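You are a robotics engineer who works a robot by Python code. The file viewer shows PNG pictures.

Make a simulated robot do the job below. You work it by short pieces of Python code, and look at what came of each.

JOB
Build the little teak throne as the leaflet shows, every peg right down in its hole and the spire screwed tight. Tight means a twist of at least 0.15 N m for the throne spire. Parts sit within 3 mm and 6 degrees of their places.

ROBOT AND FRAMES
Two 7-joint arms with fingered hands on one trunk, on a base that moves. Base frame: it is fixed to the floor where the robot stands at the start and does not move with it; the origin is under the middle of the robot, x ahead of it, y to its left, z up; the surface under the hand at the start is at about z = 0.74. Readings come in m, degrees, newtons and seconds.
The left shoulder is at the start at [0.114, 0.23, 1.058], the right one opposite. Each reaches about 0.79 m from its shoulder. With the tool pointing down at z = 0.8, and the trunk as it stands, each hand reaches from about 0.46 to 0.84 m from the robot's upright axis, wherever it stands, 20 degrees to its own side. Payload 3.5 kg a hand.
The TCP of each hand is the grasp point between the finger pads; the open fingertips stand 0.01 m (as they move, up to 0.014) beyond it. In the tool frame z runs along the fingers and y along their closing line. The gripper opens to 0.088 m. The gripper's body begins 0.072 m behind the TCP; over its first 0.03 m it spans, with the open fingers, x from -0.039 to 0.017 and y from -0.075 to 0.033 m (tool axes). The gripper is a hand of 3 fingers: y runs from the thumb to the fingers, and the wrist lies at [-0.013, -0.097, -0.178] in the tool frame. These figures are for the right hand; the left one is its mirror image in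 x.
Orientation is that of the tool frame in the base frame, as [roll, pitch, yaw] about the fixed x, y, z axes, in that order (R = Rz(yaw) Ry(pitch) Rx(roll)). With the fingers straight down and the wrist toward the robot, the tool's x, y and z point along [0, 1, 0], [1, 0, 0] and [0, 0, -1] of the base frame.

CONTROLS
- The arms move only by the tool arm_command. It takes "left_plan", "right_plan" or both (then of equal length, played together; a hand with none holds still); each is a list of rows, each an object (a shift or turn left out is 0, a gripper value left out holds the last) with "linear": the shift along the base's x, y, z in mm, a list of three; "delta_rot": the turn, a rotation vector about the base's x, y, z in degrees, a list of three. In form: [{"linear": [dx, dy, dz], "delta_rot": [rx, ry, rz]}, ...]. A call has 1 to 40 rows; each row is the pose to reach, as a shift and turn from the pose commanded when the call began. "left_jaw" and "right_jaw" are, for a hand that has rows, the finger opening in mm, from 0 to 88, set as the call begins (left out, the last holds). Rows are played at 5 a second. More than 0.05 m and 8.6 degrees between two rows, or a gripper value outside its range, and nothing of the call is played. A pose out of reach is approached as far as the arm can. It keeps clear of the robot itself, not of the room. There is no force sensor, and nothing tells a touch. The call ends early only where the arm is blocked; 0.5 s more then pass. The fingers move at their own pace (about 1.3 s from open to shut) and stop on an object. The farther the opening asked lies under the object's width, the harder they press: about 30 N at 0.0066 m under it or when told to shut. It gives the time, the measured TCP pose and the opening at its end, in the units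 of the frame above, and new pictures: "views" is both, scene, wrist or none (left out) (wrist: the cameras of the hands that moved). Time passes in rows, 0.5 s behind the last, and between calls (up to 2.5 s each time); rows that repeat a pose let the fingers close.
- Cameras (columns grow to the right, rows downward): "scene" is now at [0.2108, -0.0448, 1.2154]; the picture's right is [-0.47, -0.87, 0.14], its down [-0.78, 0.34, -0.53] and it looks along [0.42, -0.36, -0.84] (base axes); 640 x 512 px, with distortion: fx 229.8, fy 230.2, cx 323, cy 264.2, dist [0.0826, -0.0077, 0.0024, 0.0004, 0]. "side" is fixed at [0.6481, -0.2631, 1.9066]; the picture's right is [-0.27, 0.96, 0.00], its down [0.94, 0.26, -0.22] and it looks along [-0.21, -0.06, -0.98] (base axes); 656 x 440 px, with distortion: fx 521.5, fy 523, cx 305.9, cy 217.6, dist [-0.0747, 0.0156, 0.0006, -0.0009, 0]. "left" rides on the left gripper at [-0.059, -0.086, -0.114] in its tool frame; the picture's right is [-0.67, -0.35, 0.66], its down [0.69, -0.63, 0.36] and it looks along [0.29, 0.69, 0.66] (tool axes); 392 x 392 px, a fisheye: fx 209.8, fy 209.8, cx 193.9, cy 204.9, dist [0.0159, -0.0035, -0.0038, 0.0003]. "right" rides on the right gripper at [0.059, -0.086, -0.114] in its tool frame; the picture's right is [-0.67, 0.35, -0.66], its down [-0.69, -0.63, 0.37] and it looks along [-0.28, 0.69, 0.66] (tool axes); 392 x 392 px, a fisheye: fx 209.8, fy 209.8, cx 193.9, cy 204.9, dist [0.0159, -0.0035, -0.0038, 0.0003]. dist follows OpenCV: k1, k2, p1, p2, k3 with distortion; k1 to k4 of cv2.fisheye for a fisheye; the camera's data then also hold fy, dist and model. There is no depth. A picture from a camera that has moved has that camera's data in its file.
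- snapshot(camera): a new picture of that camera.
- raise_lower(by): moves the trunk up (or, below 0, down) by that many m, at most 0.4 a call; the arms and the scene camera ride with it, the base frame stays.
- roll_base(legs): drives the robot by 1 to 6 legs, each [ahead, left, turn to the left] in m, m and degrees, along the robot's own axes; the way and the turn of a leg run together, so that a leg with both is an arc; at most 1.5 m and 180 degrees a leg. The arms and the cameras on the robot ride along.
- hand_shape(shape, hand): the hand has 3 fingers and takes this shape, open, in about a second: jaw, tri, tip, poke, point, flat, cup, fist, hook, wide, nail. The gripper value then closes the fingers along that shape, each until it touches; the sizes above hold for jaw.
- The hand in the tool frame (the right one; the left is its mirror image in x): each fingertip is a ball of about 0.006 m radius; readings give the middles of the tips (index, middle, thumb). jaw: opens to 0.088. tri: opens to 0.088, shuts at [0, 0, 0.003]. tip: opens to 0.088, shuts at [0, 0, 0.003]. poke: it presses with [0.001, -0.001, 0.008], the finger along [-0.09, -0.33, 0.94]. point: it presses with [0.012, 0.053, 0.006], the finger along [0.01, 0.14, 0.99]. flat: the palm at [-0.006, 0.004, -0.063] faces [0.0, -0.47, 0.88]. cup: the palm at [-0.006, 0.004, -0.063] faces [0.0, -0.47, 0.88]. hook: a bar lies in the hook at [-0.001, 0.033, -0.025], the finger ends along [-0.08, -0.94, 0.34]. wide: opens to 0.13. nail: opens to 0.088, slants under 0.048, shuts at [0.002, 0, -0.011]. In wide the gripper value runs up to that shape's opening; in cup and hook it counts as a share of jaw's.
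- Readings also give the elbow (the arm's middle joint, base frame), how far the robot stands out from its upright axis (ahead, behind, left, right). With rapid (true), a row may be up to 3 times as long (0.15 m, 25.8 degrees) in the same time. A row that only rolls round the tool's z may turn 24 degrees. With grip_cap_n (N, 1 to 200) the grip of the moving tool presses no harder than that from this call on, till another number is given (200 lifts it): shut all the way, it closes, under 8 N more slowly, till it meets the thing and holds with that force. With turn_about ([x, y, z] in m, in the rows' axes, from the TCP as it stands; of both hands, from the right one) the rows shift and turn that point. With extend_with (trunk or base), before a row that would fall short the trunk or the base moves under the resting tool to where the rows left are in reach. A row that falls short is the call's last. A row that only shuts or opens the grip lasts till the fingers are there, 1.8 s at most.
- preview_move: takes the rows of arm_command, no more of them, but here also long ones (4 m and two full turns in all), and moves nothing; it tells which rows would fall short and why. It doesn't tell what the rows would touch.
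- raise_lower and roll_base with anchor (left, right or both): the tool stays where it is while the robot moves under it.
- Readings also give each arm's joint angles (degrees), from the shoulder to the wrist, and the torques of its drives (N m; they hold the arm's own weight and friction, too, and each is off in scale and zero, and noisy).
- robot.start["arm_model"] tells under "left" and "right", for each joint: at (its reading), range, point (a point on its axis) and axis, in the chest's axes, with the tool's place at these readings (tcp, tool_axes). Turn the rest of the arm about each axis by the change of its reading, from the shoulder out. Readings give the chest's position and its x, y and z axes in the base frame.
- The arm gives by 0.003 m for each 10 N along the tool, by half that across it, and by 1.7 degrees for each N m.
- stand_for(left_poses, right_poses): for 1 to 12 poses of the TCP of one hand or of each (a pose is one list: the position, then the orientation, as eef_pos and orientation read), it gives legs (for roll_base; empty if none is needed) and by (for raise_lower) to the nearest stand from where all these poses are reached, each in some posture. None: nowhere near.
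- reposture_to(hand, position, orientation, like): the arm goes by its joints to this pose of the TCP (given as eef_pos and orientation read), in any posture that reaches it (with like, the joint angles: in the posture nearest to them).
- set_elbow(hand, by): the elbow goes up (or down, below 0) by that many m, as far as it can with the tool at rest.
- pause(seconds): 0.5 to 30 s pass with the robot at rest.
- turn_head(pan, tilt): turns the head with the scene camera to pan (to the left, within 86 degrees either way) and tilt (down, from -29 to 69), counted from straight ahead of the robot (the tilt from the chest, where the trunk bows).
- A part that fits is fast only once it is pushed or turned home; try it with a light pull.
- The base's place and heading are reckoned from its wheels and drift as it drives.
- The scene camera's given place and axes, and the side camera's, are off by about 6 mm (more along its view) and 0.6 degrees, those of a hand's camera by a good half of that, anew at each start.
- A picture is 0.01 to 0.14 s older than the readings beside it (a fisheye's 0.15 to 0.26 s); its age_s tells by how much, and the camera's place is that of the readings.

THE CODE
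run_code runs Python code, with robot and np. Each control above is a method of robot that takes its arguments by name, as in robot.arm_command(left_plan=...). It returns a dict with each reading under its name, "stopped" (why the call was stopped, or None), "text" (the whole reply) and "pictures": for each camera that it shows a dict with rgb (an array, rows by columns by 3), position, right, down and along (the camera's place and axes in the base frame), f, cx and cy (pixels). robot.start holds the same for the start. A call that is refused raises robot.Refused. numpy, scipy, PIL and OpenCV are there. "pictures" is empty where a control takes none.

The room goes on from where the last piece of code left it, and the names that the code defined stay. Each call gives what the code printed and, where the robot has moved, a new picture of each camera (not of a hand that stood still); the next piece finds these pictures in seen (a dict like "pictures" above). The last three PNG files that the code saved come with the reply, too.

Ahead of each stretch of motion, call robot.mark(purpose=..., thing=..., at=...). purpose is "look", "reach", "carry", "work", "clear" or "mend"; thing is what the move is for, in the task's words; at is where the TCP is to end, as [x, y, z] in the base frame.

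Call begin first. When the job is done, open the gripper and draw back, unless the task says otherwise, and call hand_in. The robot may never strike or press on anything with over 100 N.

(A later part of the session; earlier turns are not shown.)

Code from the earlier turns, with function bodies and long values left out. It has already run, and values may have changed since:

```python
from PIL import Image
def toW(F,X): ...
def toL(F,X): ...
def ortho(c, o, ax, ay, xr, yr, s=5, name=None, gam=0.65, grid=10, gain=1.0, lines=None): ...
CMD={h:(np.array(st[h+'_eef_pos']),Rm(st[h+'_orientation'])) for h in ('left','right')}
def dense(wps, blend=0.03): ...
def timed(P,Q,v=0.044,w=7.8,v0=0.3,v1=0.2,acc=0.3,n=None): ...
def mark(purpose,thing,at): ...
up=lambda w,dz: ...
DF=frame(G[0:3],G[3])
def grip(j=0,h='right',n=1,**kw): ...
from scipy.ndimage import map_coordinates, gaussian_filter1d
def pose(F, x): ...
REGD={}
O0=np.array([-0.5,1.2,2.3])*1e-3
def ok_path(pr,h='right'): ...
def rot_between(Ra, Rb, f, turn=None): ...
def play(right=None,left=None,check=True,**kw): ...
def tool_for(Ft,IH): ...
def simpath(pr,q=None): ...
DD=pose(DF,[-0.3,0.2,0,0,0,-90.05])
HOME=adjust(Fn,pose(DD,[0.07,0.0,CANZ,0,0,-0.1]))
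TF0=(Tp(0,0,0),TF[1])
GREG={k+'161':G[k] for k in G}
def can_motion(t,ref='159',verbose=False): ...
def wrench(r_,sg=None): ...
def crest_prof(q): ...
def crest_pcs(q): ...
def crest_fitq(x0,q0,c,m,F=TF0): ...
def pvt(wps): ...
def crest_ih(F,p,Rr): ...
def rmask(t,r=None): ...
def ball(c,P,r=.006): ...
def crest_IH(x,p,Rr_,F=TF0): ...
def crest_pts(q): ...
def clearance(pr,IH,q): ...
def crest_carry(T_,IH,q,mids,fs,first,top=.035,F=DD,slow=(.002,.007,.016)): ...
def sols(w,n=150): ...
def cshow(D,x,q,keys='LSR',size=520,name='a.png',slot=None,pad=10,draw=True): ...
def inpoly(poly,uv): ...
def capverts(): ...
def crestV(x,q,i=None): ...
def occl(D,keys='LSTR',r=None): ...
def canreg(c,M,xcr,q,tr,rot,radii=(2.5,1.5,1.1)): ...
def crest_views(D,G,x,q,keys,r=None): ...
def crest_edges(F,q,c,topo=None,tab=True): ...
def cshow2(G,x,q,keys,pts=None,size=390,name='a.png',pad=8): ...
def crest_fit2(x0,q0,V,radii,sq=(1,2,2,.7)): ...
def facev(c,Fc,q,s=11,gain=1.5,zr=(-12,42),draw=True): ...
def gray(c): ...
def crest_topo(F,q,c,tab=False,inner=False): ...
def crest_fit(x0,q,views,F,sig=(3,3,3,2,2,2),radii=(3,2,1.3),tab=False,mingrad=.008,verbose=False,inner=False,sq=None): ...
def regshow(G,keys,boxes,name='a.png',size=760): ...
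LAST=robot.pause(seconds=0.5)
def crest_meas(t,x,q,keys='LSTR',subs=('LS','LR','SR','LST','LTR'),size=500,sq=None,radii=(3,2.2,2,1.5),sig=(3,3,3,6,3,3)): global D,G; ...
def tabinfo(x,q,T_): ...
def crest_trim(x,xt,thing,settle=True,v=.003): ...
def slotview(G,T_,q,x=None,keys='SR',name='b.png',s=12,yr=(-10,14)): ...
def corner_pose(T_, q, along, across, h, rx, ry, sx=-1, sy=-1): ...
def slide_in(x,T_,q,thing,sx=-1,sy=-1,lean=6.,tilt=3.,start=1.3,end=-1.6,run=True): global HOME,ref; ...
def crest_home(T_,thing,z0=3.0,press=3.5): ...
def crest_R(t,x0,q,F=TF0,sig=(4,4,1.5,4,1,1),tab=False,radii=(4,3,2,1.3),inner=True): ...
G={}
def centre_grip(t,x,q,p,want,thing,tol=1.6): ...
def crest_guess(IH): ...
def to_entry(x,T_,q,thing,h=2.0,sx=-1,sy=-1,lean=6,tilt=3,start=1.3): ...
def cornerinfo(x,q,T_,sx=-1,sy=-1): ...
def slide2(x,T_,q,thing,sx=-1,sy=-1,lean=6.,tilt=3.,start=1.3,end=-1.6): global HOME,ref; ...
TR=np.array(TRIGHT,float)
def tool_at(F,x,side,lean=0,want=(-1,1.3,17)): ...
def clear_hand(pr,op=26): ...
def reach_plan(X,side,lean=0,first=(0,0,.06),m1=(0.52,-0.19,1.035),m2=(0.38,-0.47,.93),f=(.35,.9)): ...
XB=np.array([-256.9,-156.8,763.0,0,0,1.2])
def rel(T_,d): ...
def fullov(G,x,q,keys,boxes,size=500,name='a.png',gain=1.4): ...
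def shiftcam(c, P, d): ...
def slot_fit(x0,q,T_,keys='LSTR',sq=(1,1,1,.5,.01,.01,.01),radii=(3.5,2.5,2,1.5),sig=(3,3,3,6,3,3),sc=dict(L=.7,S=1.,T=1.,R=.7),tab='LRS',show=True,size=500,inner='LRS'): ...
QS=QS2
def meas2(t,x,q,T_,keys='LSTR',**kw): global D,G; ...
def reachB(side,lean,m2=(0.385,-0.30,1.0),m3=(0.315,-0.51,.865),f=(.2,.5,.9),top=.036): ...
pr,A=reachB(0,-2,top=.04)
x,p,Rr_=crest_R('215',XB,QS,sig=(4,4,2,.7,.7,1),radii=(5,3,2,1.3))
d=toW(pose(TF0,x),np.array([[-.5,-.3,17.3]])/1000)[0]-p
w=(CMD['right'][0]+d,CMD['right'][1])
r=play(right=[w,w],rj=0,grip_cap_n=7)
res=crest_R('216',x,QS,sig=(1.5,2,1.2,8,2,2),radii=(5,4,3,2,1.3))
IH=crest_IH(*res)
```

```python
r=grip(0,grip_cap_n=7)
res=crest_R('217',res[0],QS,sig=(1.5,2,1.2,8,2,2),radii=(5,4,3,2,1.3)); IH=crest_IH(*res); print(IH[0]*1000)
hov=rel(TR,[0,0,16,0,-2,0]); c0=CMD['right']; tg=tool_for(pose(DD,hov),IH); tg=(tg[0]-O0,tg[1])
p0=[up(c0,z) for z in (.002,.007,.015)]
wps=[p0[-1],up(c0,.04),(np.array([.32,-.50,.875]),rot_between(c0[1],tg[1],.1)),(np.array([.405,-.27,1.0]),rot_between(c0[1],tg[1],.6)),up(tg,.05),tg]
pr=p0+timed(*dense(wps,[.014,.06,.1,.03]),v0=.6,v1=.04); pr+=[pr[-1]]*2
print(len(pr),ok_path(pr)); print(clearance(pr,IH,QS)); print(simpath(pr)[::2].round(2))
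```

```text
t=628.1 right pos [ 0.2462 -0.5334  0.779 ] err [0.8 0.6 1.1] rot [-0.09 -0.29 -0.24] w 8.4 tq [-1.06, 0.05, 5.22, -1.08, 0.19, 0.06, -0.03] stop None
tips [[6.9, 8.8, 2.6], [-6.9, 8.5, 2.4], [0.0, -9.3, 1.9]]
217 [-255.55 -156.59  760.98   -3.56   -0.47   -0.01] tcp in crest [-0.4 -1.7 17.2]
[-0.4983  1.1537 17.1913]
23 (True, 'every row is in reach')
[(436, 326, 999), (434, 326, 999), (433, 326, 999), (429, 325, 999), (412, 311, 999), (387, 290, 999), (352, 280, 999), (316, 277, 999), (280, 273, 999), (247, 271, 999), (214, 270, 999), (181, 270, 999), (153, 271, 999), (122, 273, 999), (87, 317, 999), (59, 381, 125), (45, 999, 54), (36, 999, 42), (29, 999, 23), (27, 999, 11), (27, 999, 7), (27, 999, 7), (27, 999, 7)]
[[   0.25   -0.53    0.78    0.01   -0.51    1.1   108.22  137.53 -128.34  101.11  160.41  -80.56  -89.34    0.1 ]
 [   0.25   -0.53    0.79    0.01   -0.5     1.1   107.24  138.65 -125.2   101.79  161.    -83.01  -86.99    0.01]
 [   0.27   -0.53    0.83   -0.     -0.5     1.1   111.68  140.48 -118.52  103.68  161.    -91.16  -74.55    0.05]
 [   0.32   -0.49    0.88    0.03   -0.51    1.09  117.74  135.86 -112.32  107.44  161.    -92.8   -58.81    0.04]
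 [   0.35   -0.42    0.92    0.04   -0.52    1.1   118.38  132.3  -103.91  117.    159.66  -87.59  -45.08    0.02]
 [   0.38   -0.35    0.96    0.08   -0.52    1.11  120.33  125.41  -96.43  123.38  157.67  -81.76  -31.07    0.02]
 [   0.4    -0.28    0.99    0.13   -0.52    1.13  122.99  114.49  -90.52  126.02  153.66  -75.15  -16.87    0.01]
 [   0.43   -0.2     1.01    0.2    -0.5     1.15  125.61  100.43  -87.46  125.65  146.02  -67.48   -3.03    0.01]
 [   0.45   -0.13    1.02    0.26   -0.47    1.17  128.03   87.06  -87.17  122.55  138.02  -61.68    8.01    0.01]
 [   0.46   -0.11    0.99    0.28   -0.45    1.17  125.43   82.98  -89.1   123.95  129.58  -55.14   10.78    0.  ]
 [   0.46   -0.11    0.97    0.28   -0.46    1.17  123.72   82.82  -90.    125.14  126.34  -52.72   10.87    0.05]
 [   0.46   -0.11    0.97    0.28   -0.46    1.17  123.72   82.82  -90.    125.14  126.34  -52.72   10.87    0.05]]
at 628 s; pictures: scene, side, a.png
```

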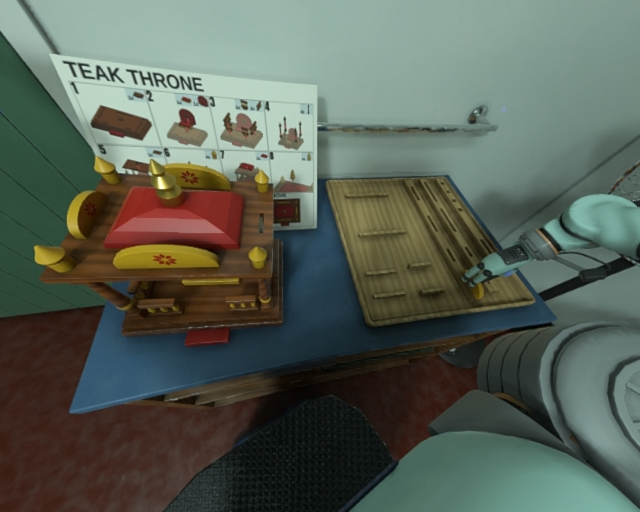

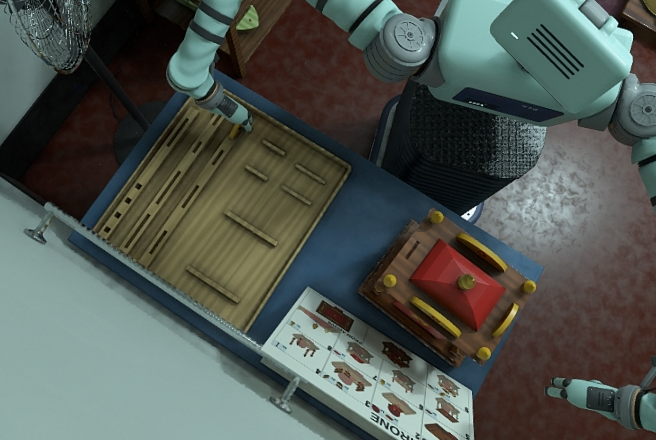

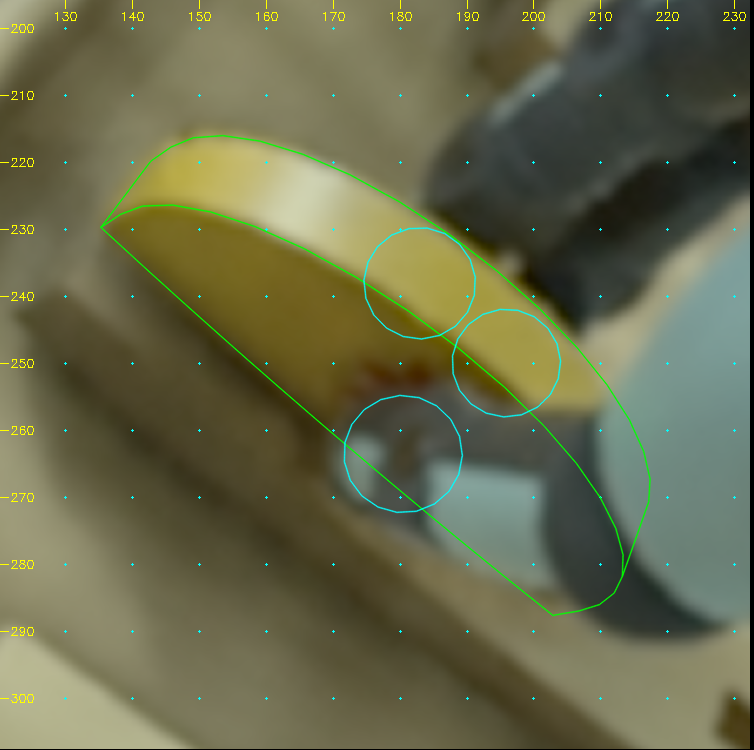

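```python
mark('carry','short crest',tg[0]+O0); r=play(right=pr); print(r['right_joint angles'],r['right_elbow'],np.array(r['right_fingertips'])*1000)
x0=crest_guess(IH); print('guess',x0.round(2))
x,q2,G2=meas2('218',x0,QS,TR,radii=(5,4,3,2.2,2,1.5)); tabinfo(x,q2,TR)
slotview(G2,TR,q2,x,keys='RS',s=11,yr=(-14,14),name='b.png')
```

```text
t=633.4 right pos [ 0.4566 -0.1119  0.9689] err [ 0.4 -2.8 -1.4] rot [ 0.03  0.4  -0.01] w 8.3 tq [9.39, 2.59, 5.67, -2.14, -0.02, 0.41, -0.02] stop None
[114.5, 83.0, -78.2, 126.0, 124.9, -58.1, 15.3] [0.2871, -0.4637, 1.1441] [[ 6.9  8.8  2.6]
 [-6.9  8.5  2.4]
 [ 0.  -9.3  1.9]]
guess [106.88   1.24 169.41   1.29  -1.46  89.96]
L 14 [-0.   -0.06 -0.21 -0.17 -0.04 -0.14] 0.05
S 8 [-0.41  0.96  0.15 -0.06 -0.04  0.03] 0.07
fit [109.1   -0.   174.29   0.85   0.02  90.37  72.12   4.65  27.65  10.72  39.     4.2    8.5    1.25   0.05   0.22   0.23  -0.4    0.81   0.89   0.65] 
 sd [0.51 0.44 0.59 0.62 0.63 0.3  0.28 0.28 0.26 0.08 0.01 0.01 0.01 0.48 0.58 0.52 0.53 0.6  0.67 0.51 0.52] [(17, 0.2), (37, 0.22), (12, 0.18), (96, 0.17)]
tab corners rel. slot ends (along, across, height): -x [ 0.08 -4.44  6.66]  +x [ 0.07 -4.19  7.03] tilt [ 0.55 -0.53  0.38]
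at 633 s; pictures: scene, right, side, a.png, b.png
```

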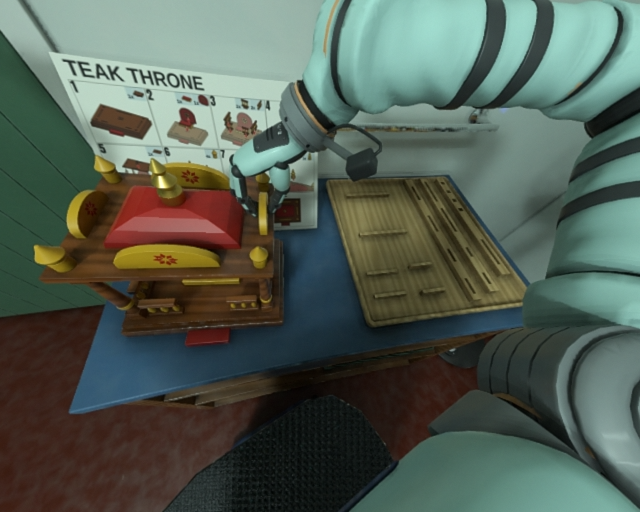

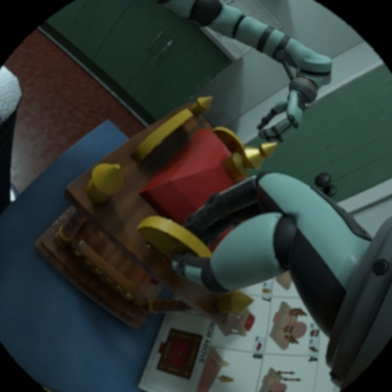

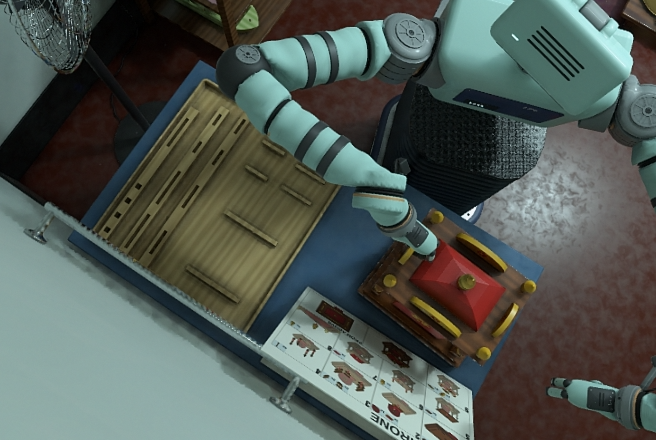

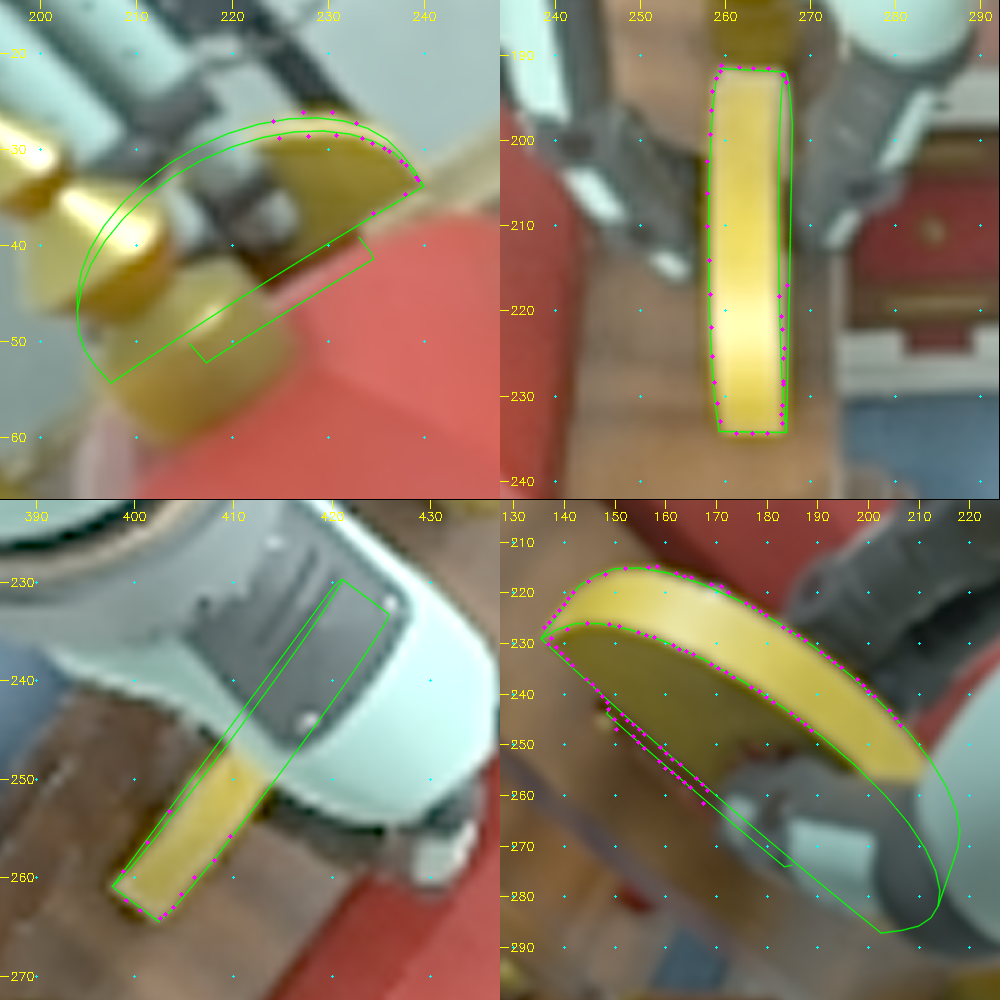

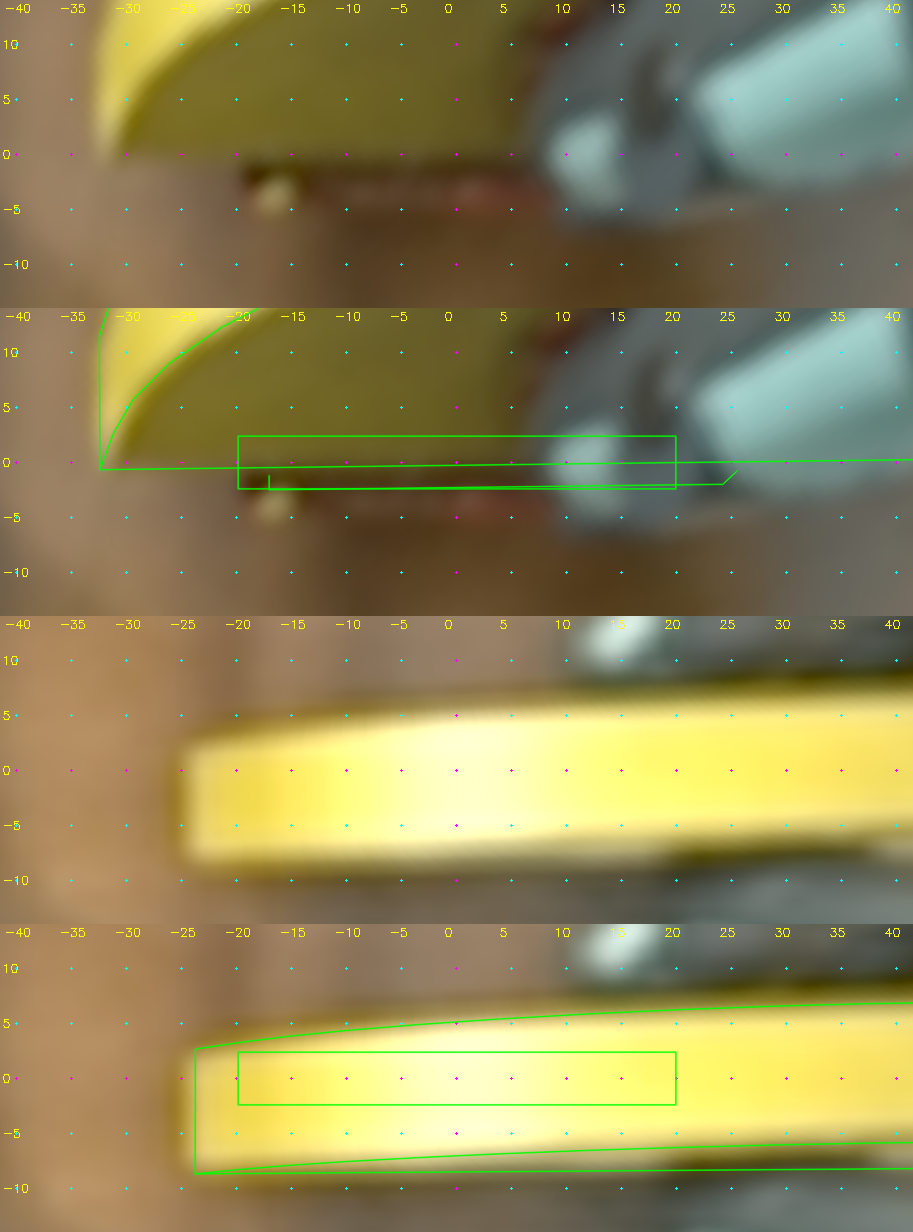

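```python
xt=to_entry(x,TR,QS,'short crest',sy=-1,start=1.3,h=2.3); print('target',xt.round(2)); cornerinfo(xt,QS,TR,sy=-1)
x,q2,G2=meas2('219',xt,QS,TR); cornerinfo(x,q2,TR,sy=-1)
slotview(G2,TR,q2,x,keys='RS',s=11,yr=(-14,14),name='b.png'); print(wrench(LAST)[0])
```

```text
t=635.1 right pos [ 0.4568 -0.1063  0.9665] err [-1.  -0.2 -0.5] rot [0.09 0.09 0.2 ] w 8.3 tq [9.36, 2.69, 5.48, -2.06, -0.06, 0.44, 0.02] stop None
target [104.3    0.92 170.93   7.07   2.36  90.05]
lead corner (along,across,h) [1.4 1.3 2.3] far corner [1.35 1.3  4.34] rot [ 6.   -3.    0.16]
L 14 [-0.07 -0.01 -0.24 -0.16 -0.04 -0.13] 0.05
S 8 [-0.13  0.39  0.13 -0.01 -0.    0.05] 0.09
fit [103.17   0.65 171.62   5.73   2.25  90.4   72.09   4.59  27.45  10.67  39.     4.2    8.5    1.42   0.06   0.24   0.35  -0.49   0.53  -0.44   0.42] 
 sd [0.43 0.29 0.52 0.63 0.65 0.31 0.28 0.27 0.26 0.08 0.01 0.01 0.01 0.48 0.59 0.45 0.4  0.54 0.61 0.23 0.17] [(14, 0.64), (27, 0.16), (14, 0.19), (101, 0.24), (33, 0.13)]
lead corner (along,across,h) [1.01 2.16 3.26] far corner [0.98 2.42 4.78] rot [ 5.07 -2.21  0.48]
[-0.08 -0.79  0.46  0.07  0.04  0.01]
at 635 s; pictures: scene, right, side, a.png, b.png
```

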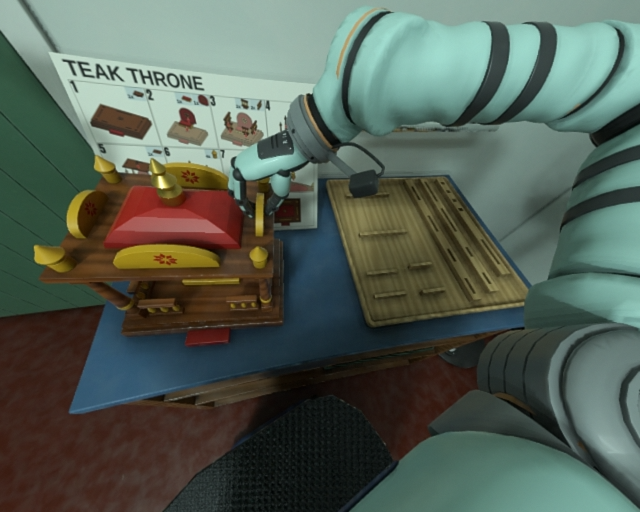

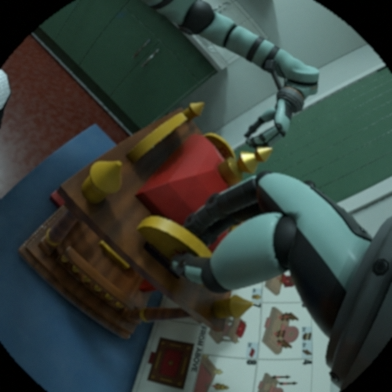

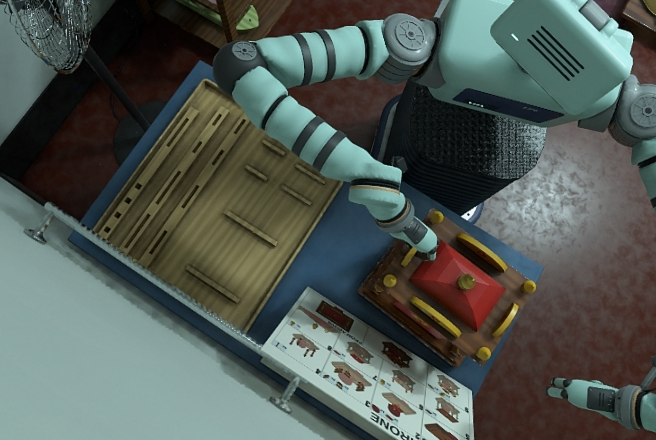

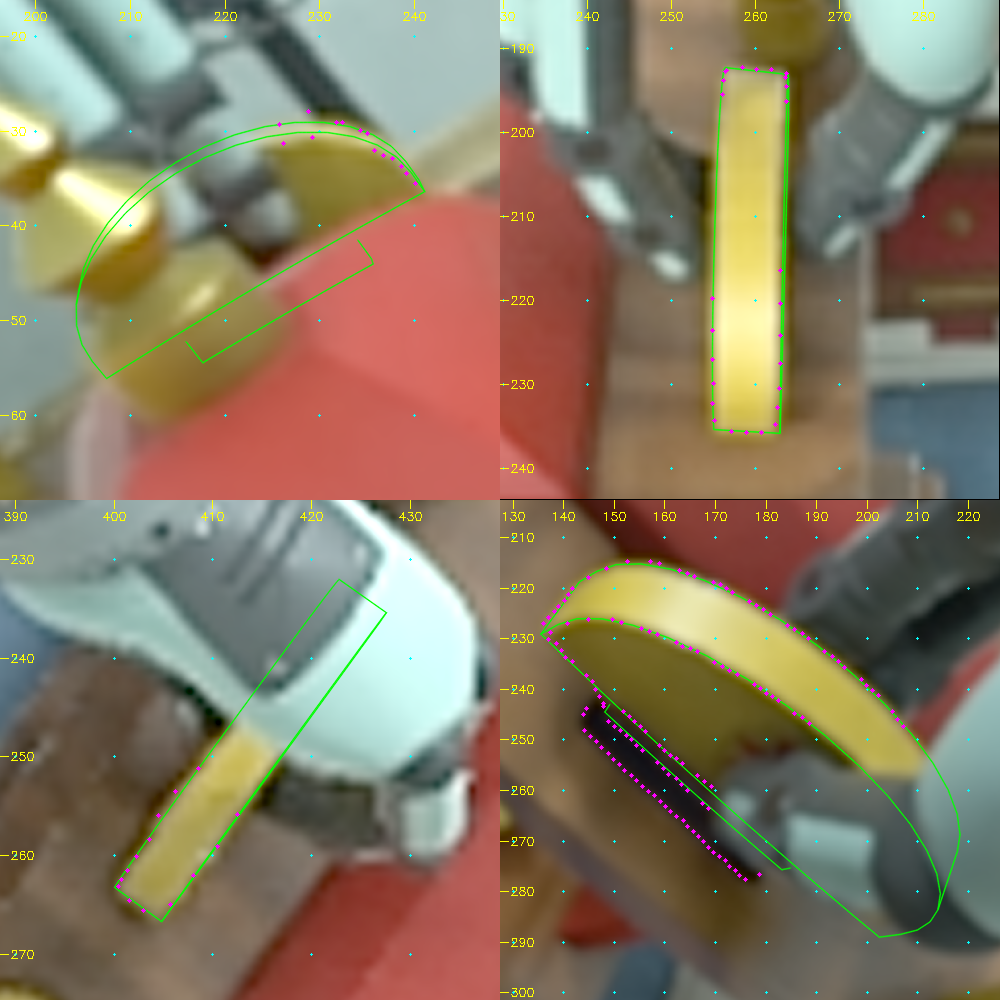

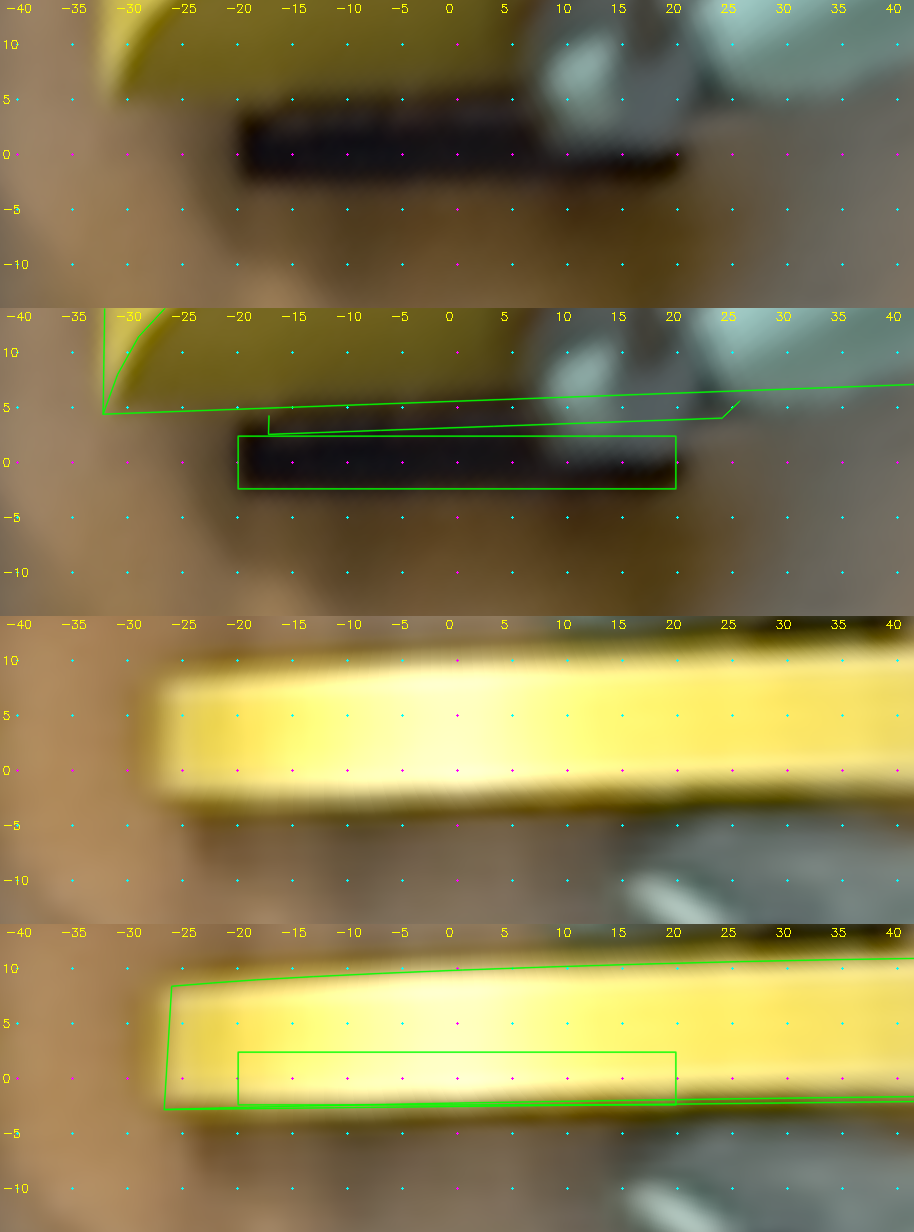

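```python
xe=slide2(x,TR,QS,'short crest',sy=-1,start=1.2,end=-1.2)
x,q2,G2=meas2('220',xe,QS,TR); cornerinfo(x,q2,TR,sy=-1); print(np.array(LAST['right_fingertips'])*1000)
```

```text
t=637.2 right pos [ 0.4554 -0.1056  0.9585] err [-1.1  0.2  0.7] rot [ 0.14  0.01 -0.2 ] w 8.3 tq [8.32, 0.77, 3.93, -1.37, 0.04, 0.07, 0.02] stop None
wrench [ 0.23  1.43 -4.81 -0.08  0.07 -0.01] vs hover [ 1.09  3.54 -4.69 -0.55  0.23 -0.01]
L 14 [ 0.24 -0.03 -0.48 -0.16 -0.06 -0.12] 0.06
S 9 [-0.29  0.3  -0.06  0.02 -0.03  0.04] 0.07
fit [104.14  -1.14 167.07  -1.49   5.76  90.03  71.94   4.56  27.64  10.76  39.     4.2    8.5    1.6    0.2    0.68   0.68  -0.6   -0.08   0.61   0.64] 
 sd [0.54 0.45 0.64 0.69 0.63 0.31 0.28 0.28 0.26 0.08 0.01 0.01 0.01 0.53 0.6  0.53 0.55 0.61 0.65 0.51 0.53] [(13, 0.39), (38, 0.17), (14, 0.09), (90, 0.2)]
lead corner (along,across,h) [-1.76  0.89  1.13] far corner [-1.89  1.03 -2.01] rot [2.71 4.62 0.1 ]
[[  6.9   8.8   2.6]
 [ -7.4   8.8   1.5]
 [  0.2 -10.1   1.6]]
at 637 s; pictures: scene, right, side, a.png
```

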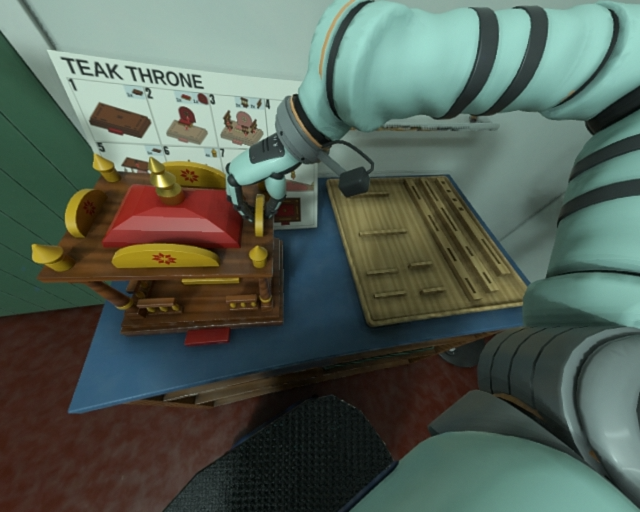

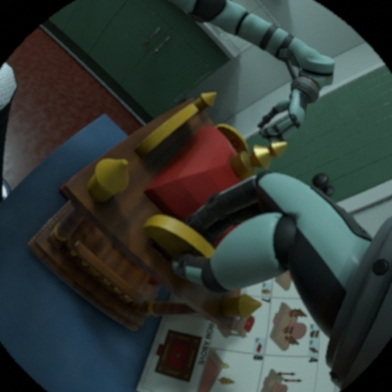

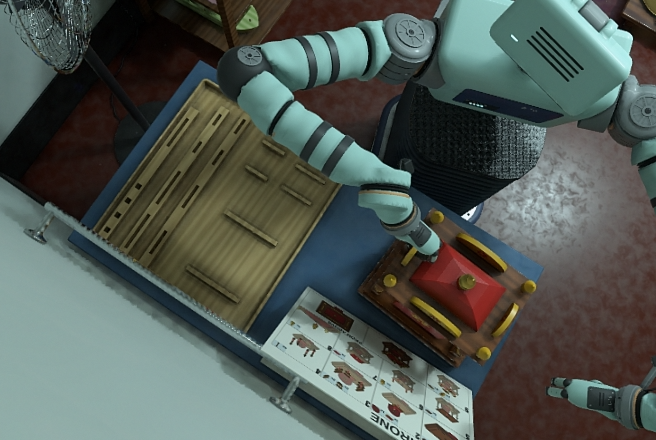

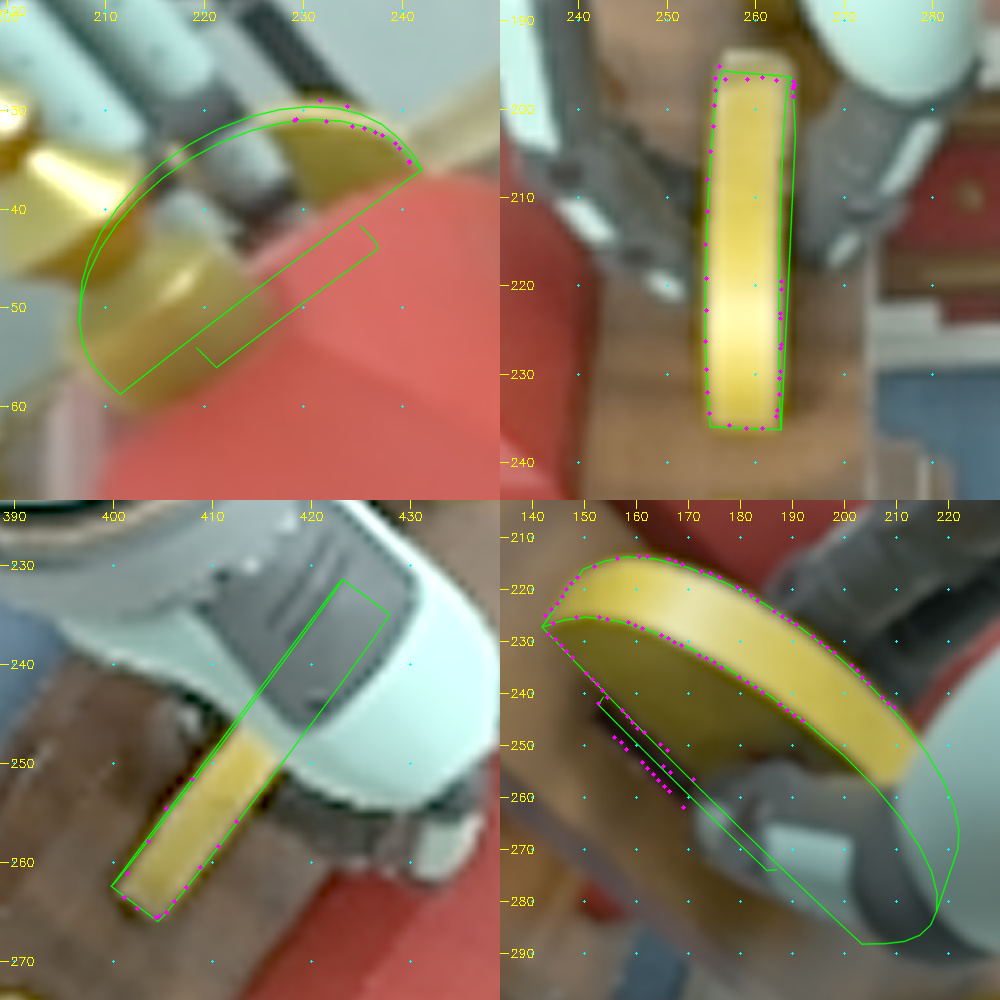

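```python
slotview(G,TR,q2,x,keys='R',s=13,yr=(-12,14),name='a.png')
Fc=pose(DD,x); im=facev(G['R'],Fc,QS,s=12,gain=3,zr=(-16,14),draw=True)
Fc9=pose(DD,np.array([103.17,.65,171.62,5.73,2.25,90.4])); im2=facev(GREG['R219'],Fc9,QS,s=12,gain=3,zr=(-16,14),draw=True)
Image.fromarray(np.vstack([im,im2])).save('b.png')
print(can_motion('217'),can_motion('219'),can_motion('220') ) if 'T217' in REGD else print(can_motion('218'),can_motion('219'),can_motion('220'))
```

```text
(array([-0.01,  0.46,  0.26, -0.12]), 8, np.float64(0.04)) (array([0.02, 0.25, 0.22, 0.01]), 8, np.float64(0.06)) (array([-0.29,  0.41,  0.12, -0.  ]), 8, np.float64(0.06))
at 637 s; pictures: a.png, b.png
```

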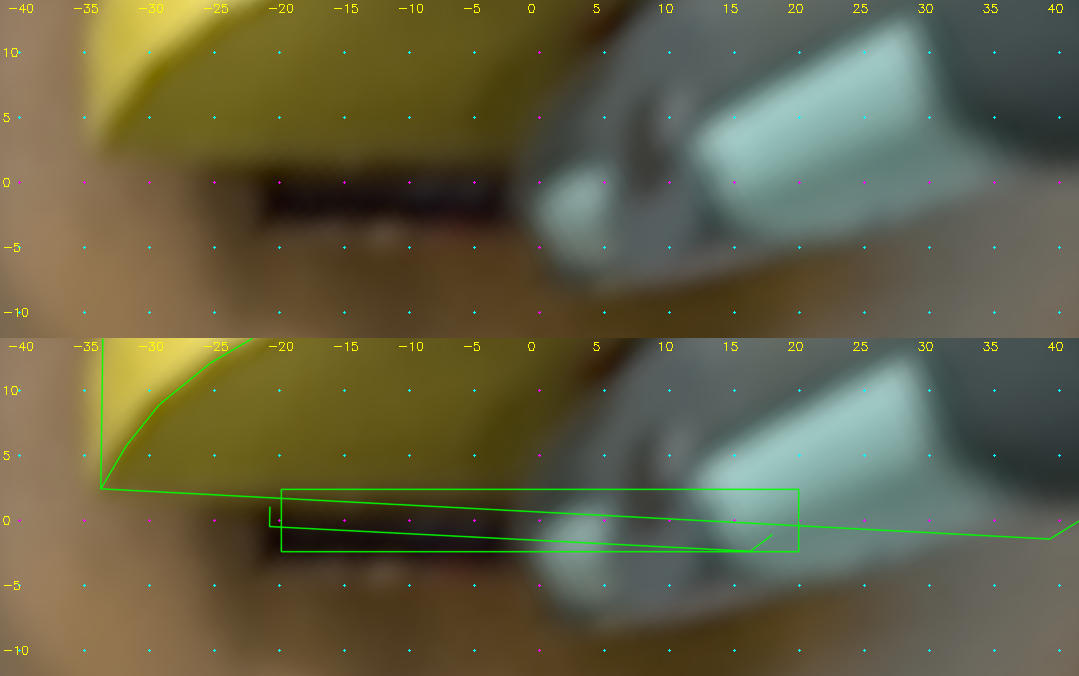

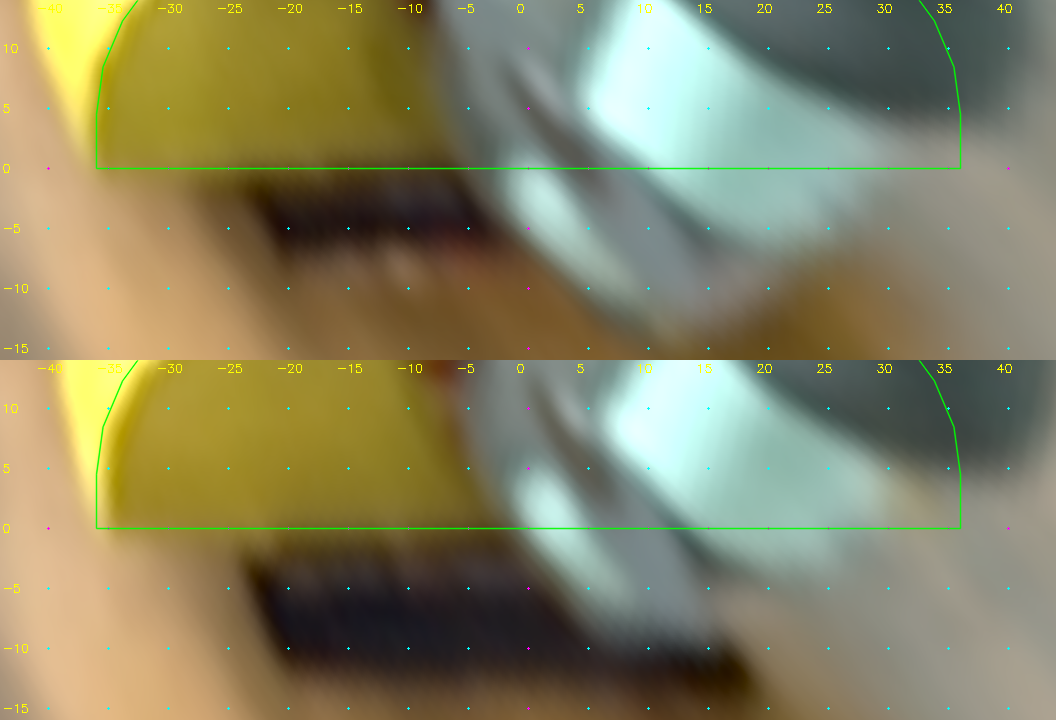

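```python
Ft=pose(DD,TR); c0=CMD['right']
sh=lambda a,b,z:(c0[0]+Ft[1]@np.array([a,b,z])/1000,c0[1])
mark('mend','short crest',sh(2.6,-.3,2)[0]); r=play(right=[sh(0,0,1.5),sh(.8,-.1,2.4),sh(2,-.2,2.4),sh(2.7,-.3,2.2),sh(2.7,-.3,2.2),sh(2.7,-.3,2.2)]); print(wrench(r)[0])
x,q2,G2=meas2('221',rel(TR,[.5,.3,7.5,1,2,0]),QS,TR); cornerinfo(x,q2,TR,sy=-1); print(np.array(LAST['right_fingertips'])*1000)
slotview(G,TR,q2,x,keys='R',s=13,yr=(-12,14),name='b.png')
```

```text
t=638.5 right pos [ 0.4594 -0.1063  0.9589] err [ 0.5  0.8 -1.1] rot [ 0.08  0.14 -0.11] w 7.3 tq [9.55, 1.63, 5.02, -1.84, -0.15, 0.34, 0.01] stop None
[ 0.25  0.82 -1.45 -0.03 -0.02 -0.04]
L 15 [-0.1  -0.18 -0.38 -0.18 -0.06 -0.14] 0.06
S 7 [-0.28  0.06  0.16  0.02 -0.01  0.07] 0.08
fit [103.71   1.67 168.61   1.59   2.61  86.56  72.06   4.65  27.63  10.78  39.     4.2    8.5    1.18   0.18   0.8   -0.19  -1.07   0.11   0.13   0.62] 
 sd [0.42 0.34 0.54 0.72 0.68 0.33 0.28 0.28 0.26 0.08 0.01 0.01 0.01 0.54 0.61 0.43 0.43 0.53 0.61 0.29 0.22] [(11, 0.35), (31, 0.38), (14, 0.09), (89, 0.22), (13, 0.17)]
lead corner (along,across,h) [1.5  2.56 1.32] far corner [1.43 0.24 0.82] rot [ 2.69  0.66 -3.42]
[[  7.9   8.5   3.1]
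 [ -6.7   8.8   2.3]
 [  1.1 -10.2   1.5]]
at 639 s; pictures: scene, right, side, a.png, b.png
```

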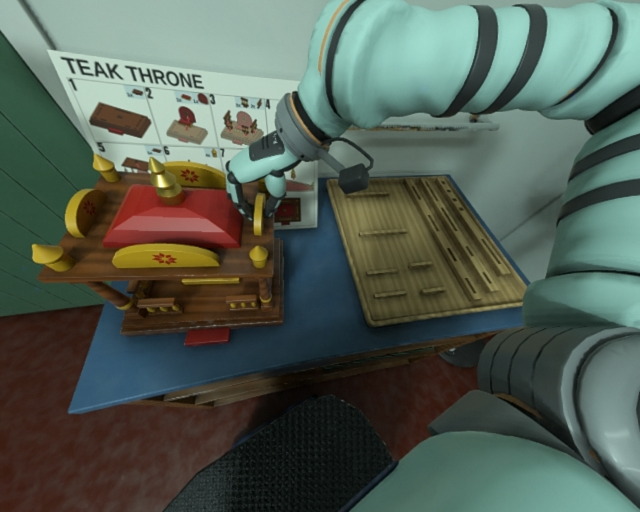

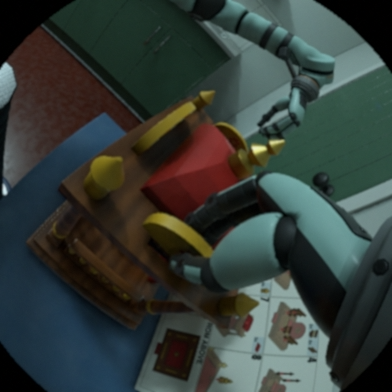

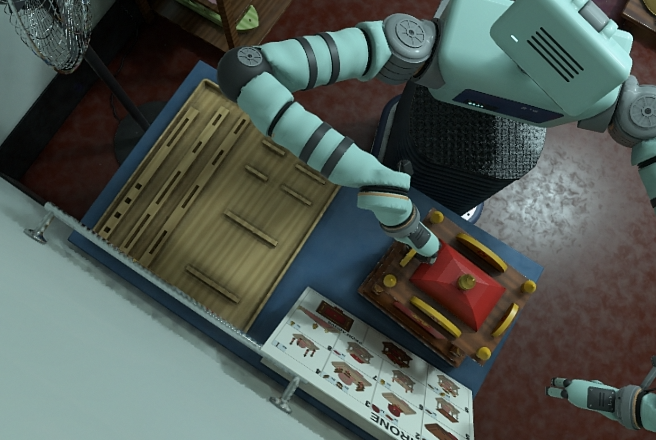

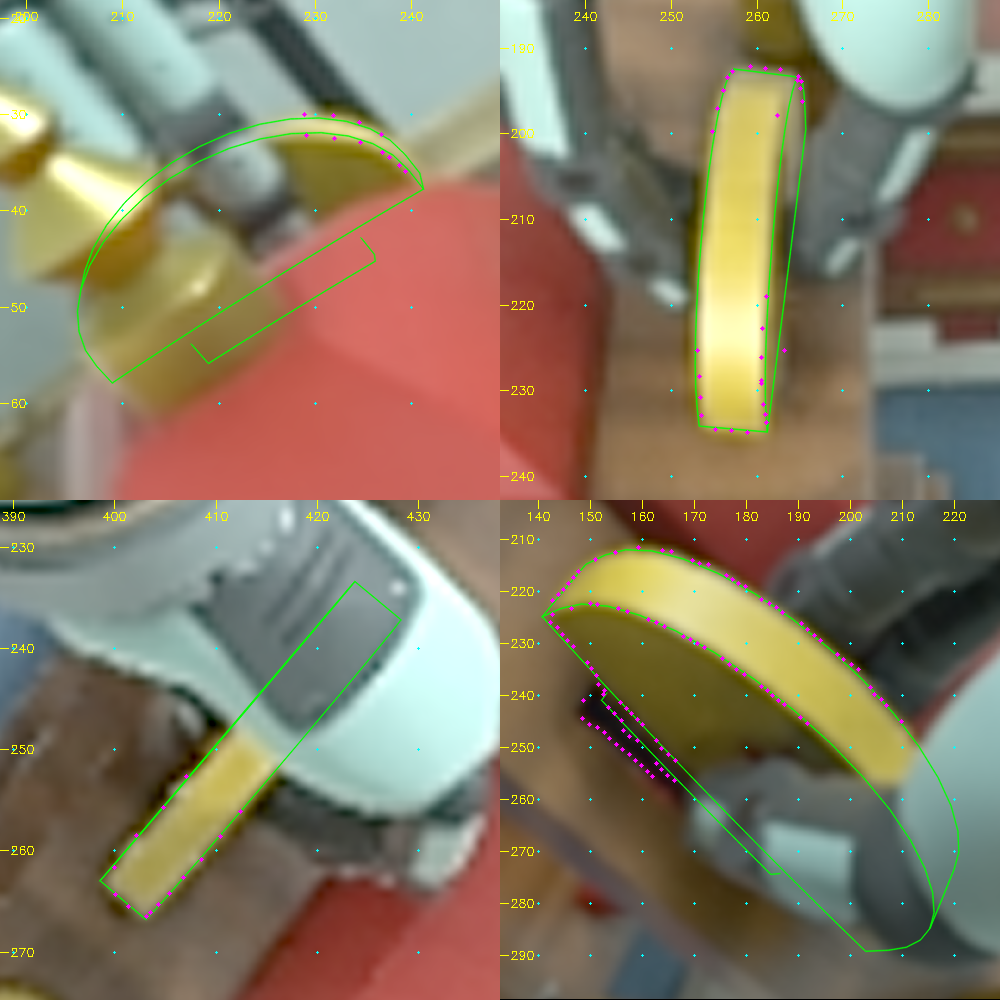

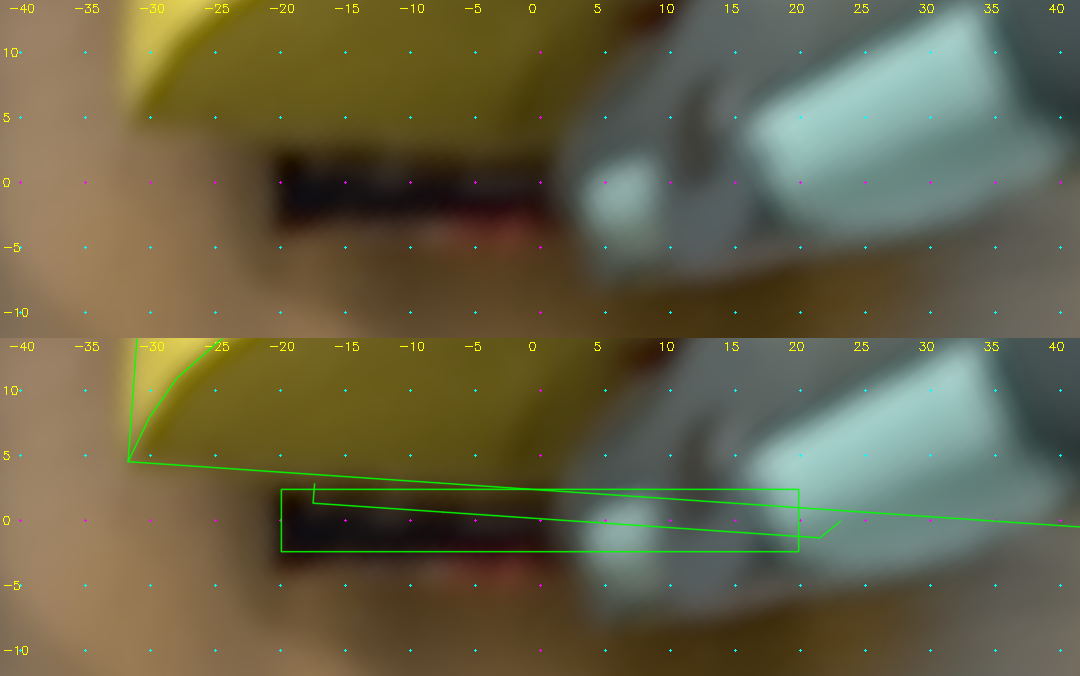

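```python
ims=[]
Ft=pose(DD,TR); L_=[np.array([[-1,-1],[1,-1],[1,1],[-1,1],[-1,-1]])*[19.9,2.4]]
for k in ('S214','S205','R205','R219'):
    c=GREG[k]; ims.append(ortho(c,Ft[0],Ft[1][:,0],Ft[1][:,1],(-40,40),(-13,13),s=12,gain=1.9,grid=5,lines=L_))
Image.fromarray(np.vstack(ims)).save('a.png')
for k in ('S214','S205','S204','S213','S221','R219','R221'):
    c=GREG[k]; xs=np.arange(-14,14.1,.5) if k[0]=='S' else np.arange(-18,-6,.5); ys=np.arange(-9,9.01,.25)
    P=toW(Ft,np.array([[a,b,0] for b in ys for a in xs])/1000); uv=c.proj(P); v=map_coordinates(np.asarray(c.img,float).mean(2),[uv[:,1],uv[:,0]],order=3).reshape(len(ys),-1).mean(1)
    print(k,np.interp(np.arange(-6,6.1,1),ys,v).round(0))
```

```text
S214 [78. 80. 77. 61. 49. 55. 52. 48. 55. 65. 71. 74. 75.]
S205 [78. 79. 78. 65. 54. 59. 56. 47. 54. 65. 71. 74. 75.]
S204 [79. 80. 75. 54. 35. 41. 51. 49. 53. 63. 70. 74. 75.]
S213 [78. 79. 75. 61. 52. 59. 56. 48. 55. 65. 71. 74. 74.]
S221 [ 25.  23.  22.  24.  30.  37.  50.  86. 135. 152. 145. 143. 142.]
R219 [19. 18. 14.  7.  3.  3.  3.  4.  6.  8. 11. 17. 21.]
R221 [19. 19. 17. 10.  4.  3.  4.  7. 10. 16. 20. 21. 22.]
at 639 s; pictures: a.png
```

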